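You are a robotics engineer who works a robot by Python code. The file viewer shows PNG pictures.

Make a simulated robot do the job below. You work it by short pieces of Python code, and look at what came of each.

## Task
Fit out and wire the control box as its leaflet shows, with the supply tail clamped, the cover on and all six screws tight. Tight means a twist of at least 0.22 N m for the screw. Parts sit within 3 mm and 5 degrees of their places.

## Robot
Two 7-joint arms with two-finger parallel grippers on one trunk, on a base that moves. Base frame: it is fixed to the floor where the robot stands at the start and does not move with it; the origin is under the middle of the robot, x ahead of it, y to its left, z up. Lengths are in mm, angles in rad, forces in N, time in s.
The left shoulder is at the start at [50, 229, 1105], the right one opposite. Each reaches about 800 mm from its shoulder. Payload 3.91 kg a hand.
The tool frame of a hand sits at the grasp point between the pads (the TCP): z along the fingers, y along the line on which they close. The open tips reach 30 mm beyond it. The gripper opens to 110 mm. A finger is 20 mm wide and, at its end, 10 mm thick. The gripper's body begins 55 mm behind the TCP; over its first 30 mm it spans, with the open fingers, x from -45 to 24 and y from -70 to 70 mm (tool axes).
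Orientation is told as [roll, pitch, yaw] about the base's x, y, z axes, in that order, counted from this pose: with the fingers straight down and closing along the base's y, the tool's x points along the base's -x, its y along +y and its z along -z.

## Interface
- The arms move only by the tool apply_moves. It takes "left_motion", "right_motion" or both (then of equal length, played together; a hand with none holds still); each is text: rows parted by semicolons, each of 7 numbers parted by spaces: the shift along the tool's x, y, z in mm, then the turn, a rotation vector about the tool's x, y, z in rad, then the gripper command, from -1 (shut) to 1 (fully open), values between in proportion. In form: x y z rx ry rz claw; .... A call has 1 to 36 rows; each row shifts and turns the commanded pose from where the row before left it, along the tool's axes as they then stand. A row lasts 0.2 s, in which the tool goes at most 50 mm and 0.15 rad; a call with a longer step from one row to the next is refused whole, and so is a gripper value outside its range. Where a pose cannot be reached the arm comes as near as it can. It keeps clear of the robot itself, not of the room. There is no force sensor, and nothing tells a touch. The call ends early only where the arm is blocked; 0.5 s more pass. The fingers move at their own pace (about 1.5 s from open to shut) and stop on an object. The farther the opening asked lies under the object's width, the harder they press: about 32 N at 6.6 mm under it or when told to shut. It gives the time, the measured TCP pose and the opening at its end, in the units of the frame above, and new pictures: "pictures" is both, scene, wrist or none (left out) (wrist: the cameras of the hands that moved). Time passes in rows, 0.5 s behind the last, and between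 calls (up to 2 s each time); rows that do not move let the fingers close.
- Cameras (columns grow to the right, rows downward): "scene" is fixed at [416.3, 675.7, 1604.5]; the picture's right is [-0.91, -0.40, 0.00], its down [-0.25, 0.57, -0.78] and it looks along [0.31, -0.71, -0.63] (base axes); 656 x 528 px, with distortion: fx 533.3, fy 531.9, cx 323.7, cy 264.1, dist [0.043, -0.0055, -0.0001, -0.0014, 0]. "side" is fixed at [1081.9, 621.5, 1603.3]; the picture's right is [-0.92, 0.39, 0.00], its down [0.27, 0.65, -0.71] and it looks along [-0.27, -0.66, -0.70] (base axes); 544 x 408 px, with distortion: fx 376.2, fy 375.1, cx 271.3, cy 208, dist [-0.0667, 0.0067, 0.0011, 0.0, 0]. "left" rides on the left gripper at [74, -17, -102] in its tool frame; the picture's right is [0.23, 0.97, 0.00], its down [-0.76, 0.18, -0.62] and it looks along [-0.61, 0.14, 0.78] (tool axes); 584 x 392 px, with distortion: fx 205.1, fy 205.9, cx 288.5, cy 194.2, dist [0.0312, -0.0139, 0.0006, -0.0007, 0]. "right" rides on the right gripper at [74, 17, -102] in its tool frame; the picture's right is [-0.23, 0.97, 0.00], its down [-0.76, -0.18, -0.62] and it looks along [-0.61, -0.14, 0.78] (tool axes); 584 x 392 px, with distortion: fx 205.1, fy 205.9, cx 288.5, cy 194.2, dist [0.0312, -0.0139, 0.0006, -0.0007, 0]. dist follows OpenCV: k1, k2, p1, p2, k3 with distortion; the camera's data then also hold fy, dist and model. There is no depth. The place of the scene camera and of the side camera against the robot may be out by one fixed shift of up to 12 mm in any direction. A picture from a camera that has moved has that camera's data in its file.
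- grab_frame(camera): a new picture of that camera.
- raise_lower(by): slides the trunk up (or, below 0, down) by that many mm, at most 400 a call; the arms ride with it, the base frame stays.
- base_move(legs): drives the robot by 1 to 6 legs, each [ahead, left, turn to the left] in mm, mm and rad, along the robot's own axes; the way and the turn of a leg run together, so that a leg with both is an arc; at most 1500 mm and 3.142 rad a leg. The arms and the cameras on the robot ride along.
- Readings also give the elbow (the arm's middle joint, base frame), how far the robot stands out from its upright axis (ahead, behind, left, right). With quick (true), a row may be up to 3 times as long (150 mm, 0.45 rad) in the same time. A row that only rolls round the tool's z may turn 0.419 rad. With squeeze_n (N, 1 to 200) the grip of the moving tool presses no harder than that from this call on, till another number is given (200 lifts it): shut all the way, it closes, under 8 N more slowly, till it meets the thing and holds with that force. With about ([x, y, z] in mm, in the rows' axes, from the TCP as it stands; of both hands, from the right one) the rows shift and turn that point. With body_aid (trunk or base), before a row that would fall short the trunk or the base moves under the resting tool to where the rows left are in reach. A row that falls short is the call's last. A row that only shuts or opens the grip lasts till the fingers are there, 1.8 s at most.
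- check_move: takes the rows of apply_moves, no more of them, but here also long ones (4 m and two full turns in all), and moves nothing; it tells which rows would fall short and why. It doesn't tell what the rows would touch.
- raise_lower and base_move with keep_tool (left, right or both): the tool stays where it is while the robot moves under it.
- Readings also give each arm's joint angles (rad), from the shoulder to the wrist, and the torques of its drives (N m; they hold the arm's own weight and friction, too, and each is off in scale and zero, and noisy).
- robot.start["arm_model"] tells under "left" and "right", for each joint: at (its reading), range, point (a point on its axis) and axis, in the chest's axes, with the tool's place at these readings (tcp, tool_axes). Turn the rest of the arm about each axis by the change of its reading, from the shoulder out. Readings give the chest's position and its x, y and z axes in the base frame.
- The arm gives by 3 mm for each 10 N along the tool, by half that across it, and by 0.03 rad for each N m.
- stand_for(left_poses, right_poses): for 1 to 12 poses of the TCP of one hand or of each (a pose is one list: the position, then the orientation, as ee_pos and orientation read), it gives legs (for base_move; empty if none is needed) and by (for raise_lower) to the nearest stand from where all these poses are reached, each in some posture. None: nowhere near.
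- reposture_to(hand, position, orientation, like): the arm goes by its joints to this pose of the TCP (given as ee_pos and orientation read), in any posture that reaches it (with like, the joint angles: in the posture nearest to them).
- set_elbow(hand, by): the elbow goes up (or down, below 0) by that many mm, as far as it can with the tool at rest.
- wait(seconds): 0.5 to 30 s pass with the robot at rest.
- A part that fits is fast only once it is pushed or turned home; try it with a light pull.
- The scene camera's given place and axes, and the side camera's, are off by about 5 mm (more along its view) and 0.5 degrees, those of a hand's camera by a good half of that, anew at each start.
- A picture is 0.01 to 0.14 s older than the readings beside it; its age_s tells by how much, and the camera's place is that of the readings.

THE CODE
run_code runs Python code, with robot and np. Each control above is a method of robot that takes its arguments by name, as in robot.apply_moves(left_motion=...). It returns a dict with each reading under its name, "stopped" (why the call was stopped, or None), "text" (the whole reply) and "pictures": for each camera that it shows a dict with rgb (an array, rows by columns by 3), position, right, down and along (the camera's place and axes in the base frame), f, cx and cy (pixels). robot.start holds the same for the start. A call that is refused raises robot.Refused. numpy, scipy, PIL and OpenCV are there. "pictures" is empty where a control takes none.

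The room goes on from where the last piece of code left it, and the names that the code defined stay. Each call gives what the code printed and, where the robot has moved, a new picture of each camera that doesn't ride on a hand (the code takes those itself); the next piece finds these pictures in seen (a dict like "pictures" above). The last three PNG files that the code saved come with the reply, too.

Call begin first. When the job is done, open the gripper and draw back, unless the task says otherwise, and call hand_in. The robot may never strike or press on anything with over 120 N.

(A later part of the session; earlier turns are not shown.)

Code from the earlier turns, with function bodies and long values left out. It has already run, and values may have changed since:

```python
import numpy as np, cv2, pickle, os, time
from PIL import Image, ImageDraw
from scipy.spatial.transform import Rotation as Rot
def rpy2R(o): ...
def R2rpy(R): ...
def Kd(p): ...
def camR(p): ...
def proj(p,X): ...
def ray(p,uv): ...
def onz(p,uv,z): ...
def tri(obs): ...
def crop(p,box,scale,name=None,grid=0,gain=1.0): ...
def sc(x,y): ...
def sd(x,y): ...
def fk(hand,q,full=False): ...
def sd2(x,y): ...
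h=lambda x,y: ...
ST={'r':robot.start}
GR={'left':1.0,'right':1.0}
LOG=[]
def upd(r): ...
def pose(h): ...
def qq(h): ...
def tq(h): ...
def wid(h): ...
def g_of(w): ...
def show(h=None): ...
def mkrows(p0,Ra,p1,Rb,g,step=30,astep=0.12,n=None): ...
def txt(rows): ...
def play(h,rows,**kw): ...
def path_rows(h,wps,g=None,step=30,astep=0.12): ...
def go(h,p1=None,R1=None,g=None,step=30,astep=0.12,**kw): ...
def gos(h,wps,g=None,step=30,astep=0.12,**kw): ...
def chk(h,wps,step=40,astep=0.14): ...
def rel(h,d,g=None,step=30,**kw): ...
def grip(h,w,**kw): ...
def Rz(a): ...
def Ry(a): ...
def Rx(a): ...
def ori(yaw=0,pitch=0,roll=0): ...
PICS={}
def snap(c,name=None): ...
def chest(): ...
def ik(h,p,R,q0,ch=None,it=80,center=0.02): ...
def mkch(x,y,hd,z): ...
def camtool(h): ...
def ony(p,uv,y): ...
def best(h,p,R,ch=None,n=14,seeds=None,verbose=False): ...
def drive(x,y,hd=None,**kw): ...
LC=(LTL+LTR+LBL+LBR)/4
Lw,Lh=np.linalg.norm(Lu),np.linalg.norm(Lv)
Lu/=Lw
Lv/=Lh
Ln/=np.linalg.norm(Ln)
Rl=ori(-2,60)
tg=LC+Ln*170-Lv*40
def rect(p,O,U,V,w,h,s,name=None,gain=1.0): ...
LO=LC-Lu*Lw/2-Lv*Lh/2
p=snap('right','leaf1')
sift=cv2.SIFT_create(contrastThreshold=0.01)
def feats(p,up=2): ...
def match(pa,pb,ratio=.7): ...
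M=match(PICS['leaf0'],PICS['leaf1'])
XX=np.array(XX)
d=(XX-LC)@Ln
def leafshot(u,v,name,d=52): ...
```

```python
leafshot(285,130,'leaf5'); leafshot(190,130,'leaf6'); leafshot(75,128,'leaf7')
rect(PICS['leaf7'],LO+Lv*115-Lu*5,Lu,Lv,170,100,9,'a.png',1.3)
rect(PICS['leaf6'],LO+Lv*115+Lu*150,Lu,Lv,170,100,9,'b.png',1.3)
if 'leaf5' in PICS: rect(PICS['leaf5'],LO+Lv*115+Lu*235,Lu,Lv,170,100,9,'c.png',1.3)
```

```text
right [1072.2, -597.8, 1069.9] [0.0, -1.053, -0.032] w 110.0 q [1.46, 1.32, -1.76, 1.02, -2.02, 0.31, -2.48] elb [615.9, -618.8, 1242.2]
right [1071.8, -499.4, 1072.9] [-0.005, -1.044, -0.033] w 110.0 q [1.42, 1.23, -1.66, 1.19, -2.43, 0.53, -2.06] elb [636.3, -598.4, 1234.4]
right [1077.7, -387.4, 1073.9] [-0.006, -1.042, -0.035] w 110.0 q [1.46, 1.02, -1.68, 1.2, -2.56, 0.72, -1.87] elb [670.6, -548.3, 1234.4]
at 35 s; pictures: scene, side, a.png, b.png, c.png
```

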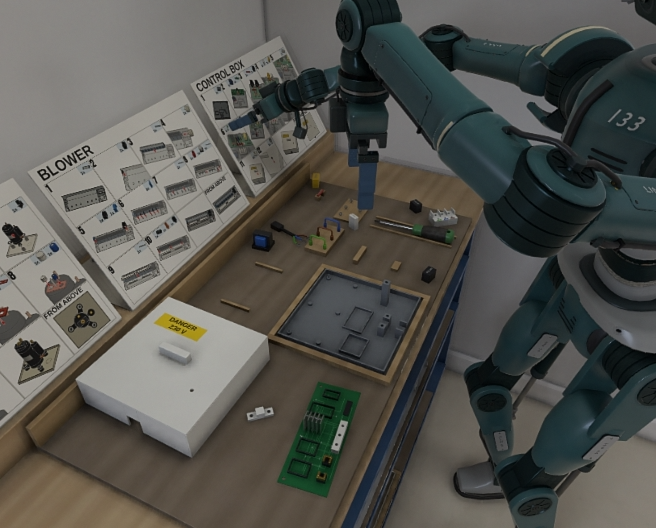

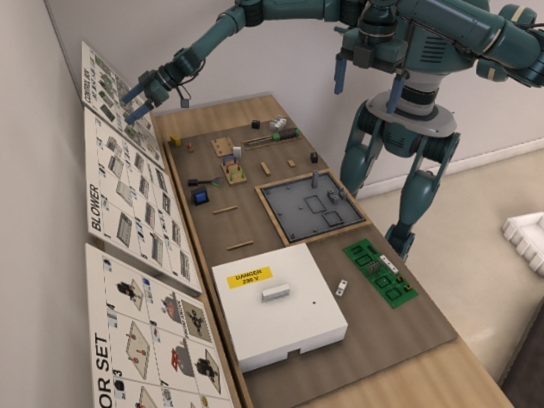

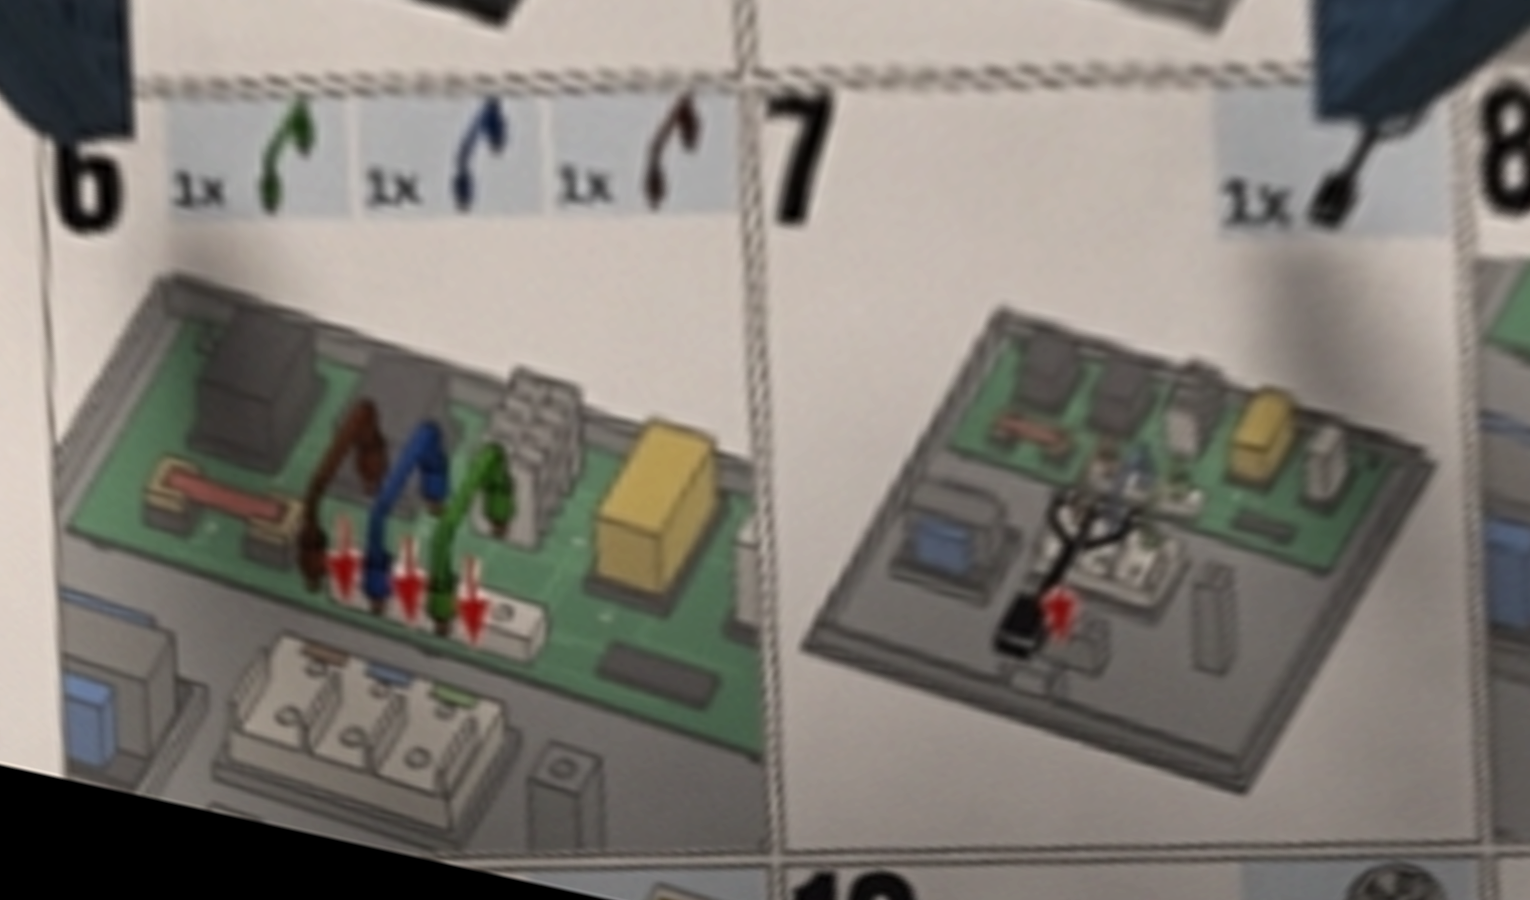

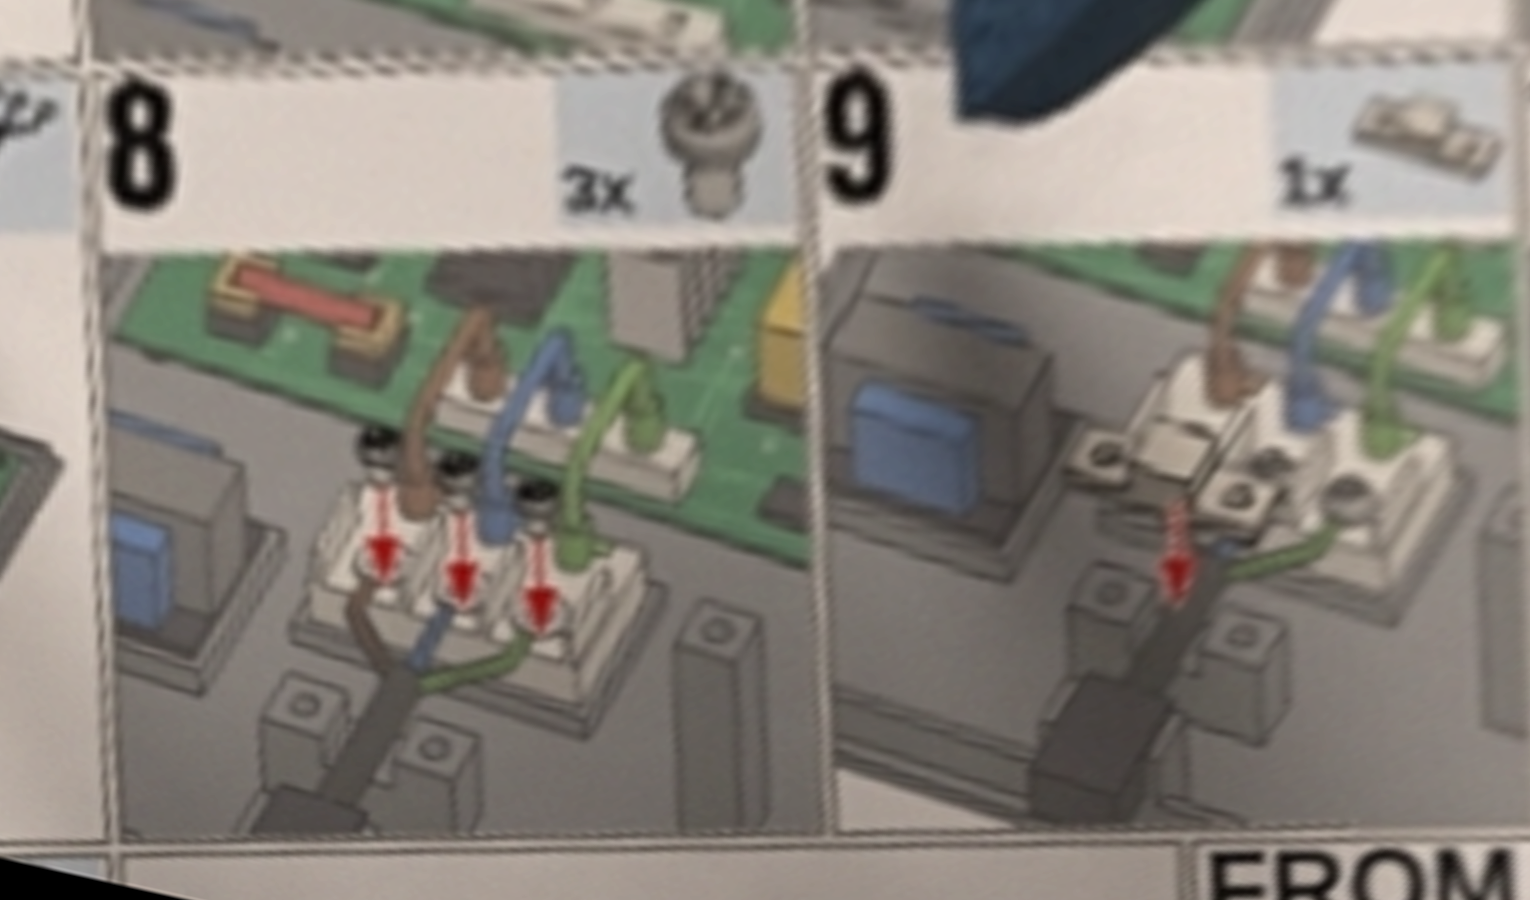

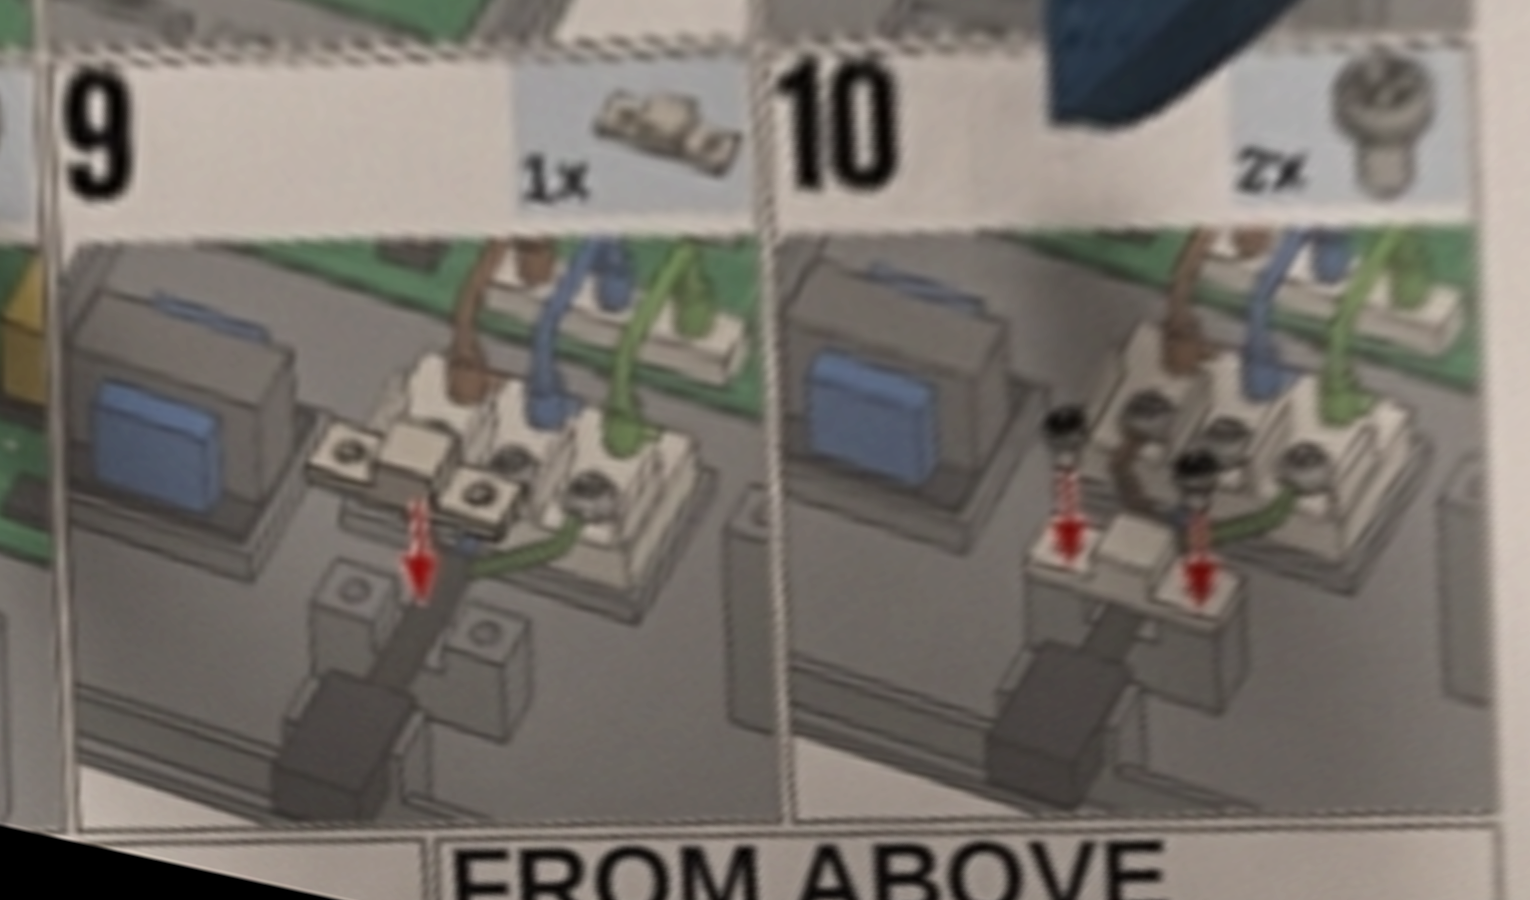

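```python
leafshot(75,212,'leaf8',60); leafshot(260,212,'leaf9',70)
rect(PICS['leaf8'],LO+Lv*200-Lu*5,Lu,Lv,180,105,8,'a.png',1.3)
rect(PICS['leaf9'],LO+Lv*200+Lu*160,Lu,Lv,245,105,6,'b.png',1.3);
```

```text
right [1030.3, -382.1, 1005.4] [0.006, -1.046, -0.039] w 110.0 q [1.29, 1.09, -1.67, 1.39, -2.82, 0.77, -1.58] elb [656.2, -565.9, 1207.1]
right [1017.8, -565.6, 1009.6] [0.007, -1.045, -0.038] w 110.0 q [1.23, 1.42, -1.68, 1.33, -2.75, 0.37, -1.71] elb [593.9, -644.2, 1229.1]
at 39 s; pictures: scene, side, a.png, b.png
```

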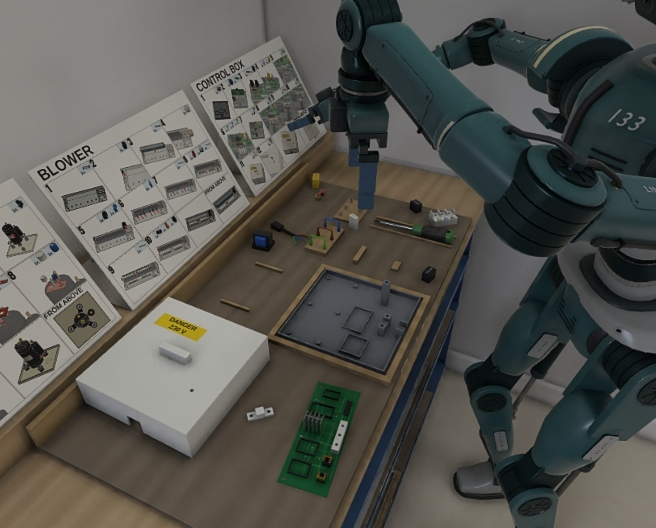

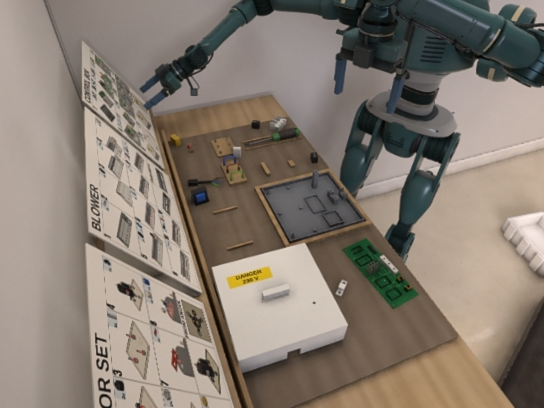

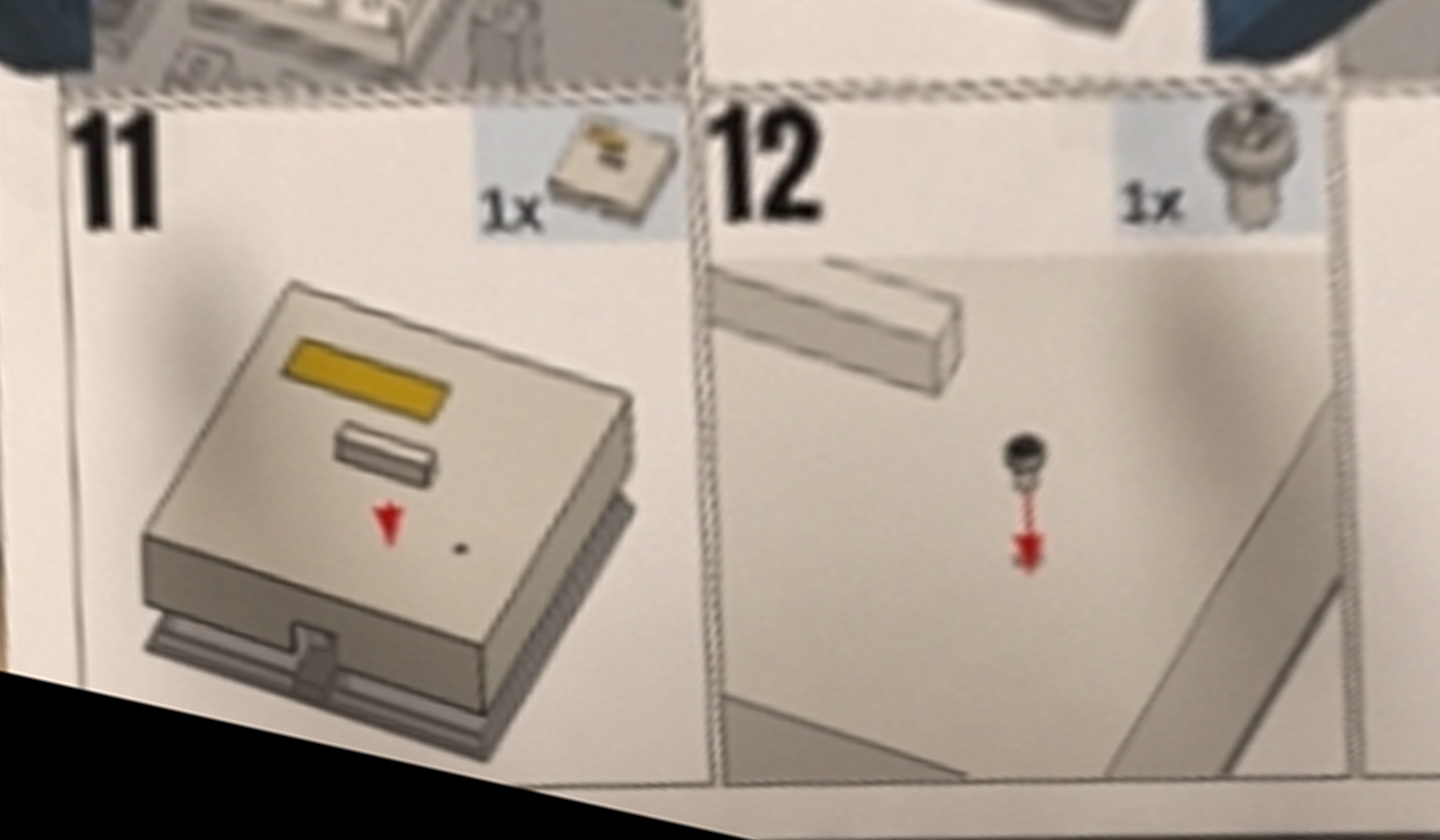

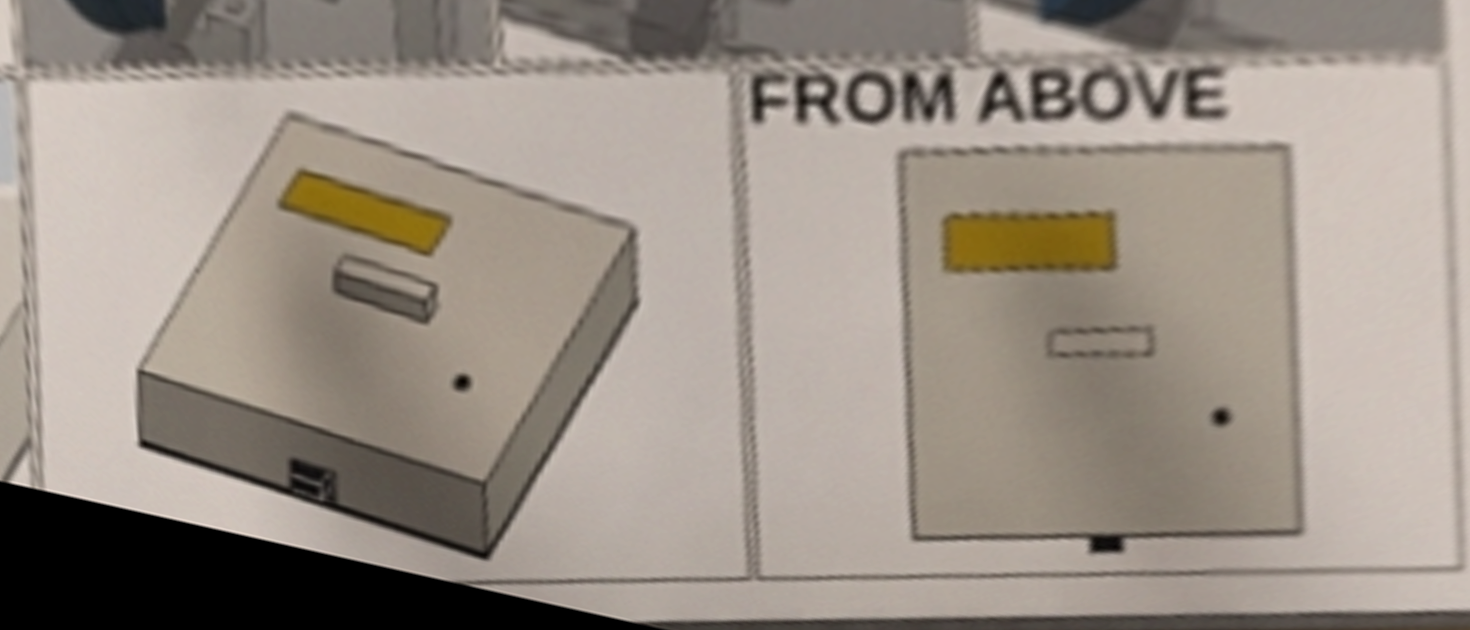

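```python
def shoulder(h,ch=None):
    c,C=ch if ch is not None else chest(); return c+C@np.array([50,229 if h=='left' else -229,0.])
def elb_worst(h,p,R,ch=None):
    S=shoulder(h,ch); W=np.array(p)-R[:,2]*190; d=np.linalg.norm(W-S); u=(W-S)/d
    a=(310.6**2-300.7**2+d*d)/(2*d); r=np.sqrt(max(310.6**2-a*a,0))
    return round(d), round((S+u*a)[1]-r*np.sqrt(1-u[1]**2))
def top(p,x0,x1,y0,y1,z,s,name=None,gain=1.2,grid=20):
    """map view: x up, y to the left"""
    im=rect(p,[x1,y1,z],[0,-1,0],[-1,0,0],y1-y0,x1-x0,s,None,gain); im=Image.fromarray(im); d=ImageDraw.Draw(im)
    if grid:
        for x in range(int(np.ceil(x0/grid))*grid,int(x1)+1,grid):
            Y=(x1-x)*s; d.line([0,Y,10,Y],fill=(255,255,0)); d.text((12,Y-5),str(x),fill=(255,255,0))
        for y in range(int(np.ceil(y0/grid))*grid,int(y1)+1,grid):
            X=(y1-y)*s; d.line([X,0,X,10],fill=(255,255,0)); d.text((X-10,12),str(y),fill=(255,255,0))
    if name: im.save(name)
    return im
W=[([990,-450,1030],ori(0,50)),([975,-420,985],ori(0,25))]
for p,R in W: print(elb_worst('right',p,R))
print(chk('right',W))
gos('right',W); show('right')
p=snap('right','s0'); top(p,780,1050,-600,-150,838,3.5,'a.png'); crop(p,(0,0,584,300),2.5,'b.png');
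```

```text
(462, -626)
(508, -582)
every row is in reach
right [972.2, -420.1, 985.1] [0.0, -0.444, 0.003] w 110.0 q [1.39, 1.16, -1.66, 1.33, -1.9, 0.97, -2.35] elb [647.2, -582.9, 1234.8]
at 41 s; pictures: scene, side, a.png, b.png
```

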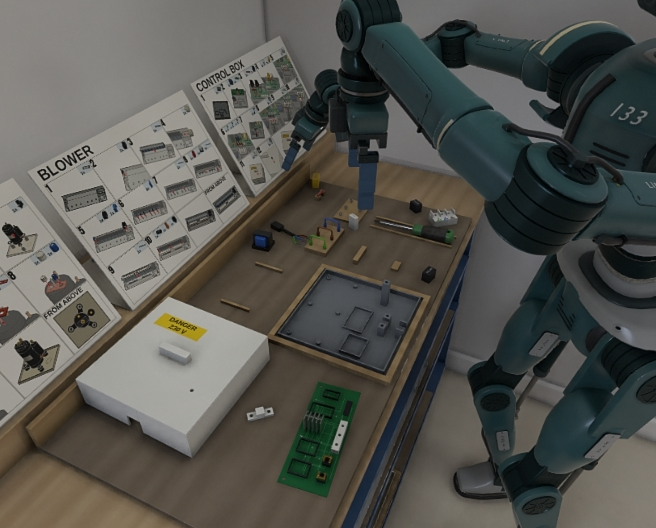

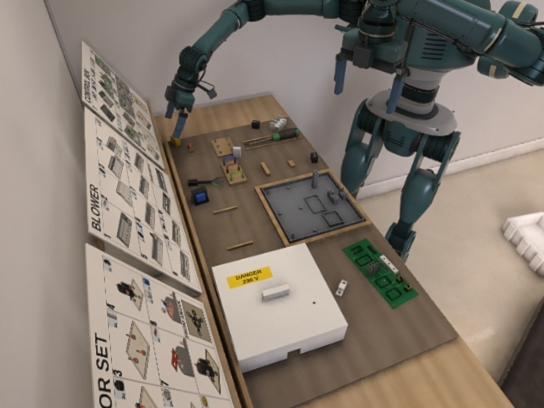

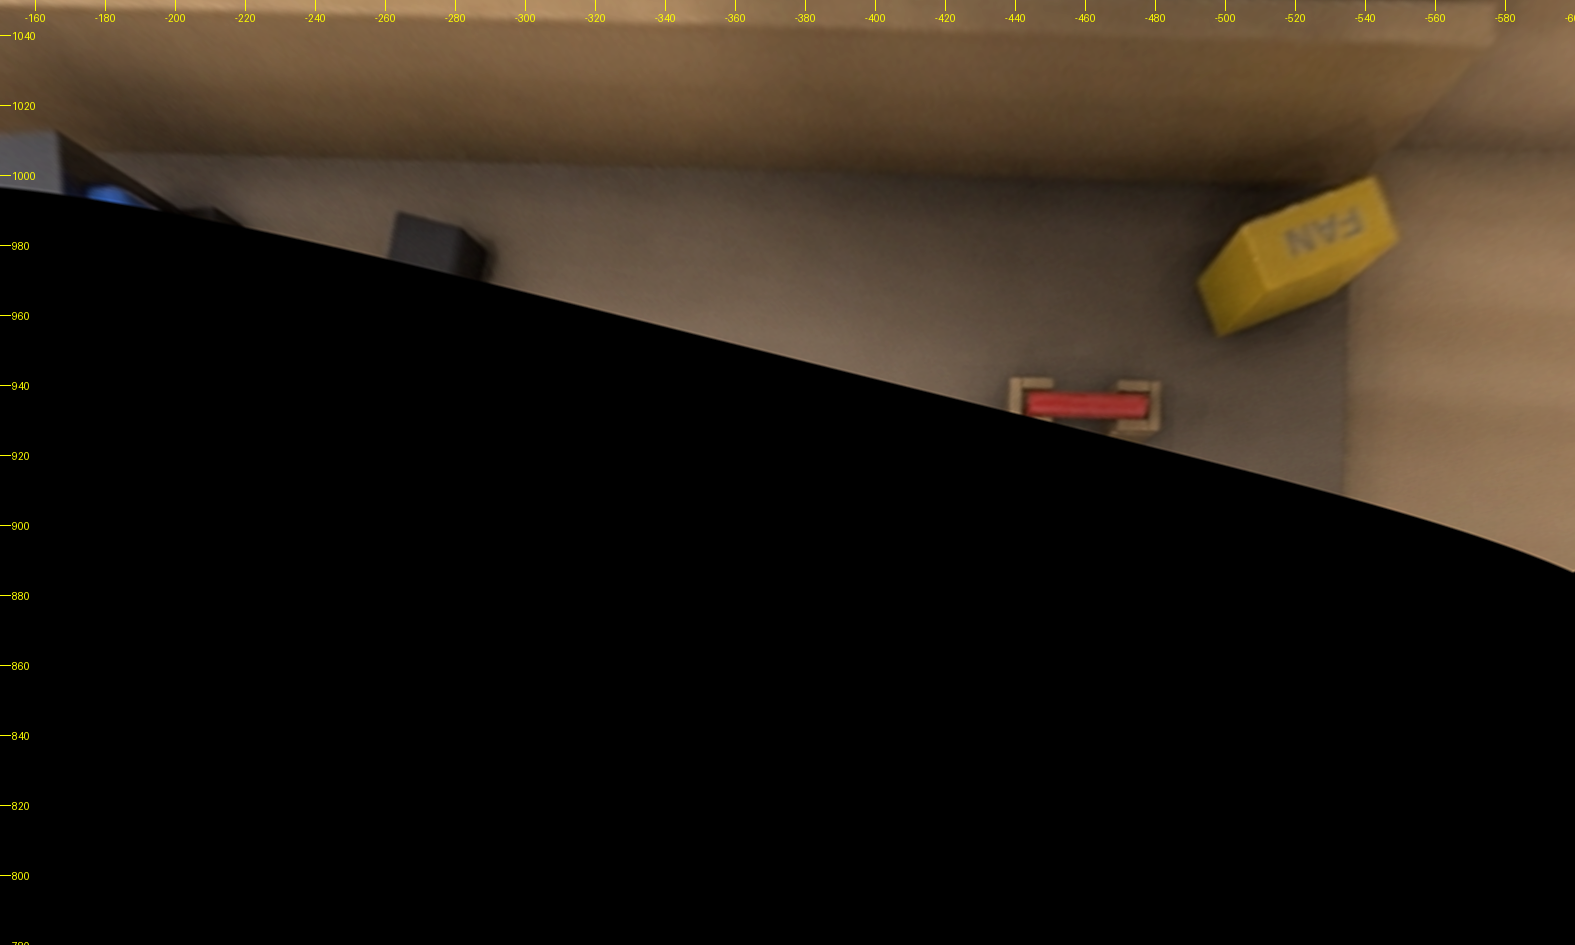

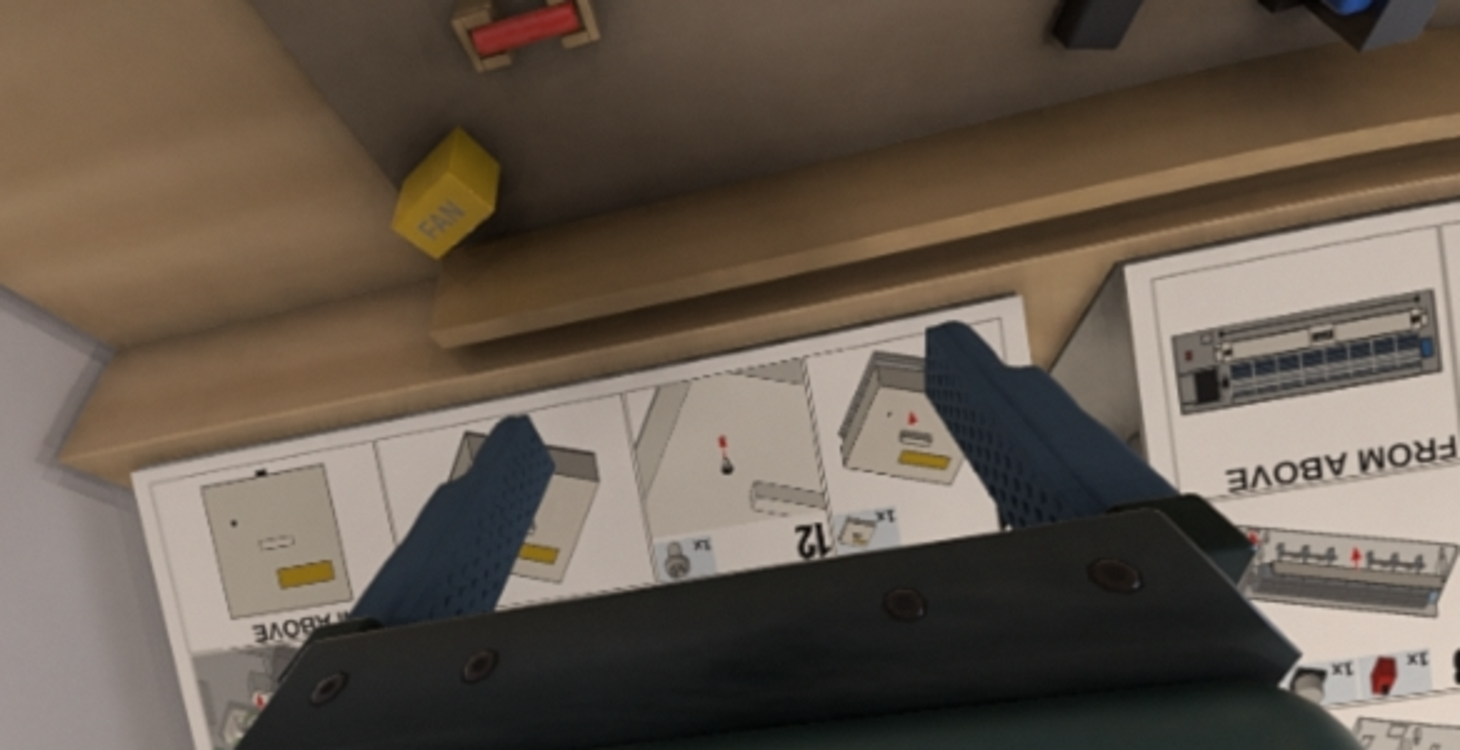

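```python
lib5=r'''
CMD={}
def sync(h=None):
    for k in ([h] if h else ['left','right']): CMD[k]=list(pose(k))
def rblend(Ra,Rb,a): return Ra@Rot.from_rotvec(a*Rot.from_matrix(Ra.T@Rb).as_rotvec()).as_matrix()
def dev(h):
    p,R=pose(h); return p-CMD[h][0], np.degrees(Rot.from_matrix(R@CMD[h][1].T).as_rotvec())
def play(h,rows,blend=0.3,**kw):
    r=None
    for i in range(0,len(rows),36):
        part=[[float('%.5f'%v) for v in row] for row in rows[i:i+36]]
        r=upd(robot.apply_moves(**{h+'_motion':txt(part)},**kw))
        p,R=CMD[h]
        for row in part:
            p=p+R@np.array(row[:3]); R=R@Rot.from_rotvec(row[3:6]).as_matrix()
        CMD[h]=[p,R]; GR[h]=part[-1][6]
        LOG.append(dict(h=h,cmd=(p.copy(),R.copy()),meas=pose(h),q=qq(h),tq=tq(h),chest=chest(),t=r['t'],w=wid(h),stopped=r.get('stopped')))
        if r.get('stopped'): sync(h); return r
    d,a=dev(h)
    if blend:
        if np.linalg.norm(d)>4 or np.linalg.norm(a)>1.5: print('!! dev',h,d.round(1),a.round(2))
        pm,Rm=pose(h); CMD[h]=[CMD[h][0]+blend*d,rblend(CMD[h][1],Rm,blend)]
    return r
def path_rows(h,wps,g=None,step=30,astep=0.12):
    p,R=CMD[h]; rows=[]
    if g is None: g=GR[h]
    for p1,R1 in wps:
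        if R1 is None: R1=R
        if p1 is None: p1=p
        rows+=mkrows(p,R,p1,R1,g,step,astep); p,R=np.array(p1,float),R1
    return rows
def rel(h,d,g=None,step=30,blend=0,**kw):
    p,R=CMD[h]; return go(h,p+np.array(d,float),R,g,step,blend=blend,**kw)
def grip(h,w,**kw):
    return play(h,[[0,0,0,0,0,0,g_of(w)]],blend=0,**kw)
def spin(h,ang,astep=0.4,g=None,dz=0,blend=0,**kw):
    n=max(1,int(np.ceil(abs(ang)/astep)))
    return play(h,[[0,0,dz/n,0,0,ang/n,GR[h] if g is None else g]]*n,blend=blend,**kw)
def safe(h,wps,**kw):
    t=chk(h,wps)
    if 'every row is in reach' not in t: print('NOT REACHABLE',t); return None
    return gos(h,wps,**kw)
'''
exec(lib5); sync()
def RZt(R,a): return R@Rz(a)
base=np.array([1000,-330,1110.])
views=[(base,ori(0,60),0),(base,ori(0,60),50),(base+[0,20,-10],ori(15,55),100),(base+[0,-30,-30],ori(-15,60),150),(base+[0,0,-30],ori(0,70),200),(base+[-10,30,-20],ori(20,45),250),(base+[0,-30,0],ori(-10,40),130),(base+[0,30,-10],ori(25,70),20)]
for i,(P,R,a) in enumerate(views):
    Rt=RZt(R,a)
    cur=CMD['right'][1]
    mid=[]
    r=safe('right',[(P,Rt)]) if i!=7 else safe('right',[(P,RZt(R,80)),(P,Rt)])
    if r is None: break
    snap('right','calR%d'%i); show('right'); print('   dev',*[x.round(2) for x in dev('right')])
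```

```text
right [999.1, -331.9, 1109.9] [0.004, -1.044, -0.004] w 110.0 q [1.44, 1.12, -1.56, 1.63, -2.65, 1.02, -1.78] elb [653.4, -568.9, 1238.0]
   dev [-0.63 -1.33 -0.07] [ 0.08  0.13 -0.02]
right [1000.6, -330.1, 1109.6] [0.925, -0.584, -1.175] w 110.0 q [1.36, 1.11, -1.44, 1.62, -2.66, 1.05, -0.96] elb [655.5, -571.3, 1224.4]
   dev [ 0.42 -0.07 -0.28] [ 0.24  0.1  -0.06]
right [1000.9, -311.1, 1100.9] [0.948, 0.143, -1.414] w 110.0 q [1.24, 1.12, -1.26, 1.57, -2.41, 0.87, -0.48] elb [647.1, -575.1, 1209.7]
   dev [ 0.63 -0.77  0.63] [-0.02  0.19 -0.14]
right [1001.9, -360.2, 1081.2] [0.715, 0.853, -2.545] w 110.0 q [1.0, 1.01, -1.03, 1.56, -2.87, 1.29, 0.83] elb [651.9, -553.7, 1169.3]
   dev [ 1.33 -0.14  0.84] [ 0.09 -0.18  0.01]
NOT REACHABLE right hand would fall short: row 6 (row 6: joint 3, 5 at its end (1 is at the shoulder); short by 4.0 mm and 0.07 rad; another posture of the arm reaches the last pose; with body_aid the robot looks for a place from which the rows are in reach)
at 50 s; pictures: scene, side
```

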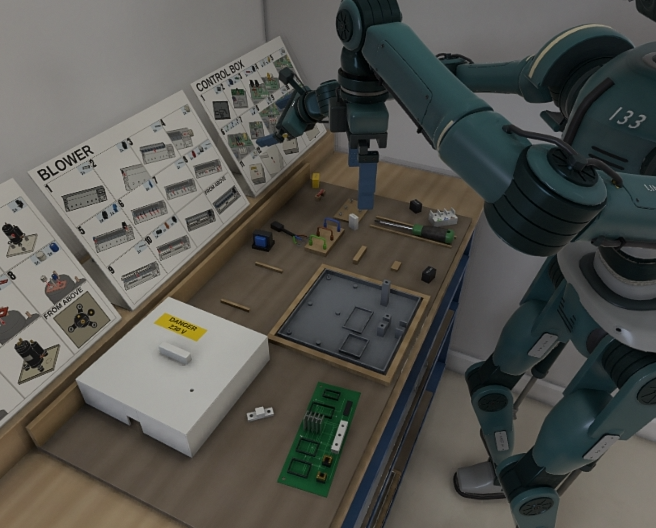

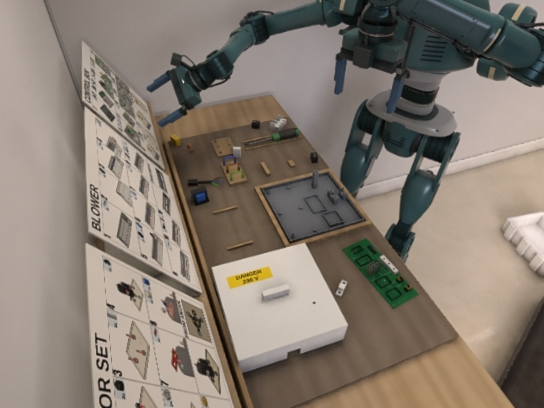

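```python
views=[(base+[0,0,-30],ori(10,52),200),(base+[-10,30,-20],ori(20,45),250),(base+[0,-30,-10],ori(10,35),175),(base+[0,30,-10],ori(25,55),70),(base+[0,60,-10],ori(35,50),0),(base+[-20,-30,0],ori(10,45),-40)]
for i,(P,R,a) in enumerate(views):
    r=safe('right',[(P,RZt(R,a))])
    if r is None: continue
    snap('right','calR%d'%(i+4)); show('right'); print('   dev',*[x.round(2) for x in dev('right')])
ims=[np.array(PICS[k]['rgb']) for k in PICS if k.startswith('calR')]
while len(ims)%3: ims.append(ims[0]*0)
Image.fromarray(np.vstack([np.hstack(ims[i:i+3]) for i in range(0,len(ims),3)])).save('a.png')
```

```text
right [998.8, -328.9, 1079.6] [-0.412, 0.831, 2.78] w 110.0 q [0.92, 1.05, -0.84, 1.56, -2.51, 1.02, 1.18] elb [643.6, -566.3, 1163.5]
   dev [-0.84  0.77 -0.28] [ 0.03  0.11 -0.11]
right [991.2, -299.5, 1089.6] [-0.757, 0.246, 2.172] w 110.0 q [0.91, 0.95, -0.68, 1.51, -2.33, 1.14, 1.72] elb [649.0, -544.3, 1149.6]
   dev [ 0.84  0.35 -0.28] [ 0.   -0.12  0.04]
right [999.7, -360.6, 1100.7] [0.063, 0.606, -2.856] w 110.0 q [1.12, 1.04, -0.88, 1.38, -2.17, 1.28, 0.46] elb [660.0, -557.1, 1190.3]
   dev [-0.21 -0.42  0.49] [-0.09  0.06  0.14]
right [1001.4, -300.2, 1099.7] [0.931, -0.283, -0.927] w 110.0 q [1.18, 1.13, -1.18, 1.53, -2.24, 0.74, -1.28] elb [646.3, -579.5, 1205.6]
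   dev [ 0.98 -0.14 -0.21] [0.04 0.01 0.07]
right [999.6, -270.2, 1098.8] [-0.002, -0.87, 0.616] w 110.0 q [1.37, 1.08, -1.39, 1.42, -1.92, 0.72, -2.82] elb [662.4, -559.7, 1225.5]
   dev [-0.28 -0.14 -0.84] [-0.1   0.06  0.14]
right [979.8, -358.8, 1110.8] [-0.575, -0.569, 1.046] w 110.0 q [1.46, 1.23, -1.46, 1.61, -2.18, 1.0, -2.98] elb [638.9, -597.8, 1247.1]
   dev [-0.14  0.84  0.56] [-0.18 -0.04 -0.04]
at 65 s; pictures: scene, side, a.png
```

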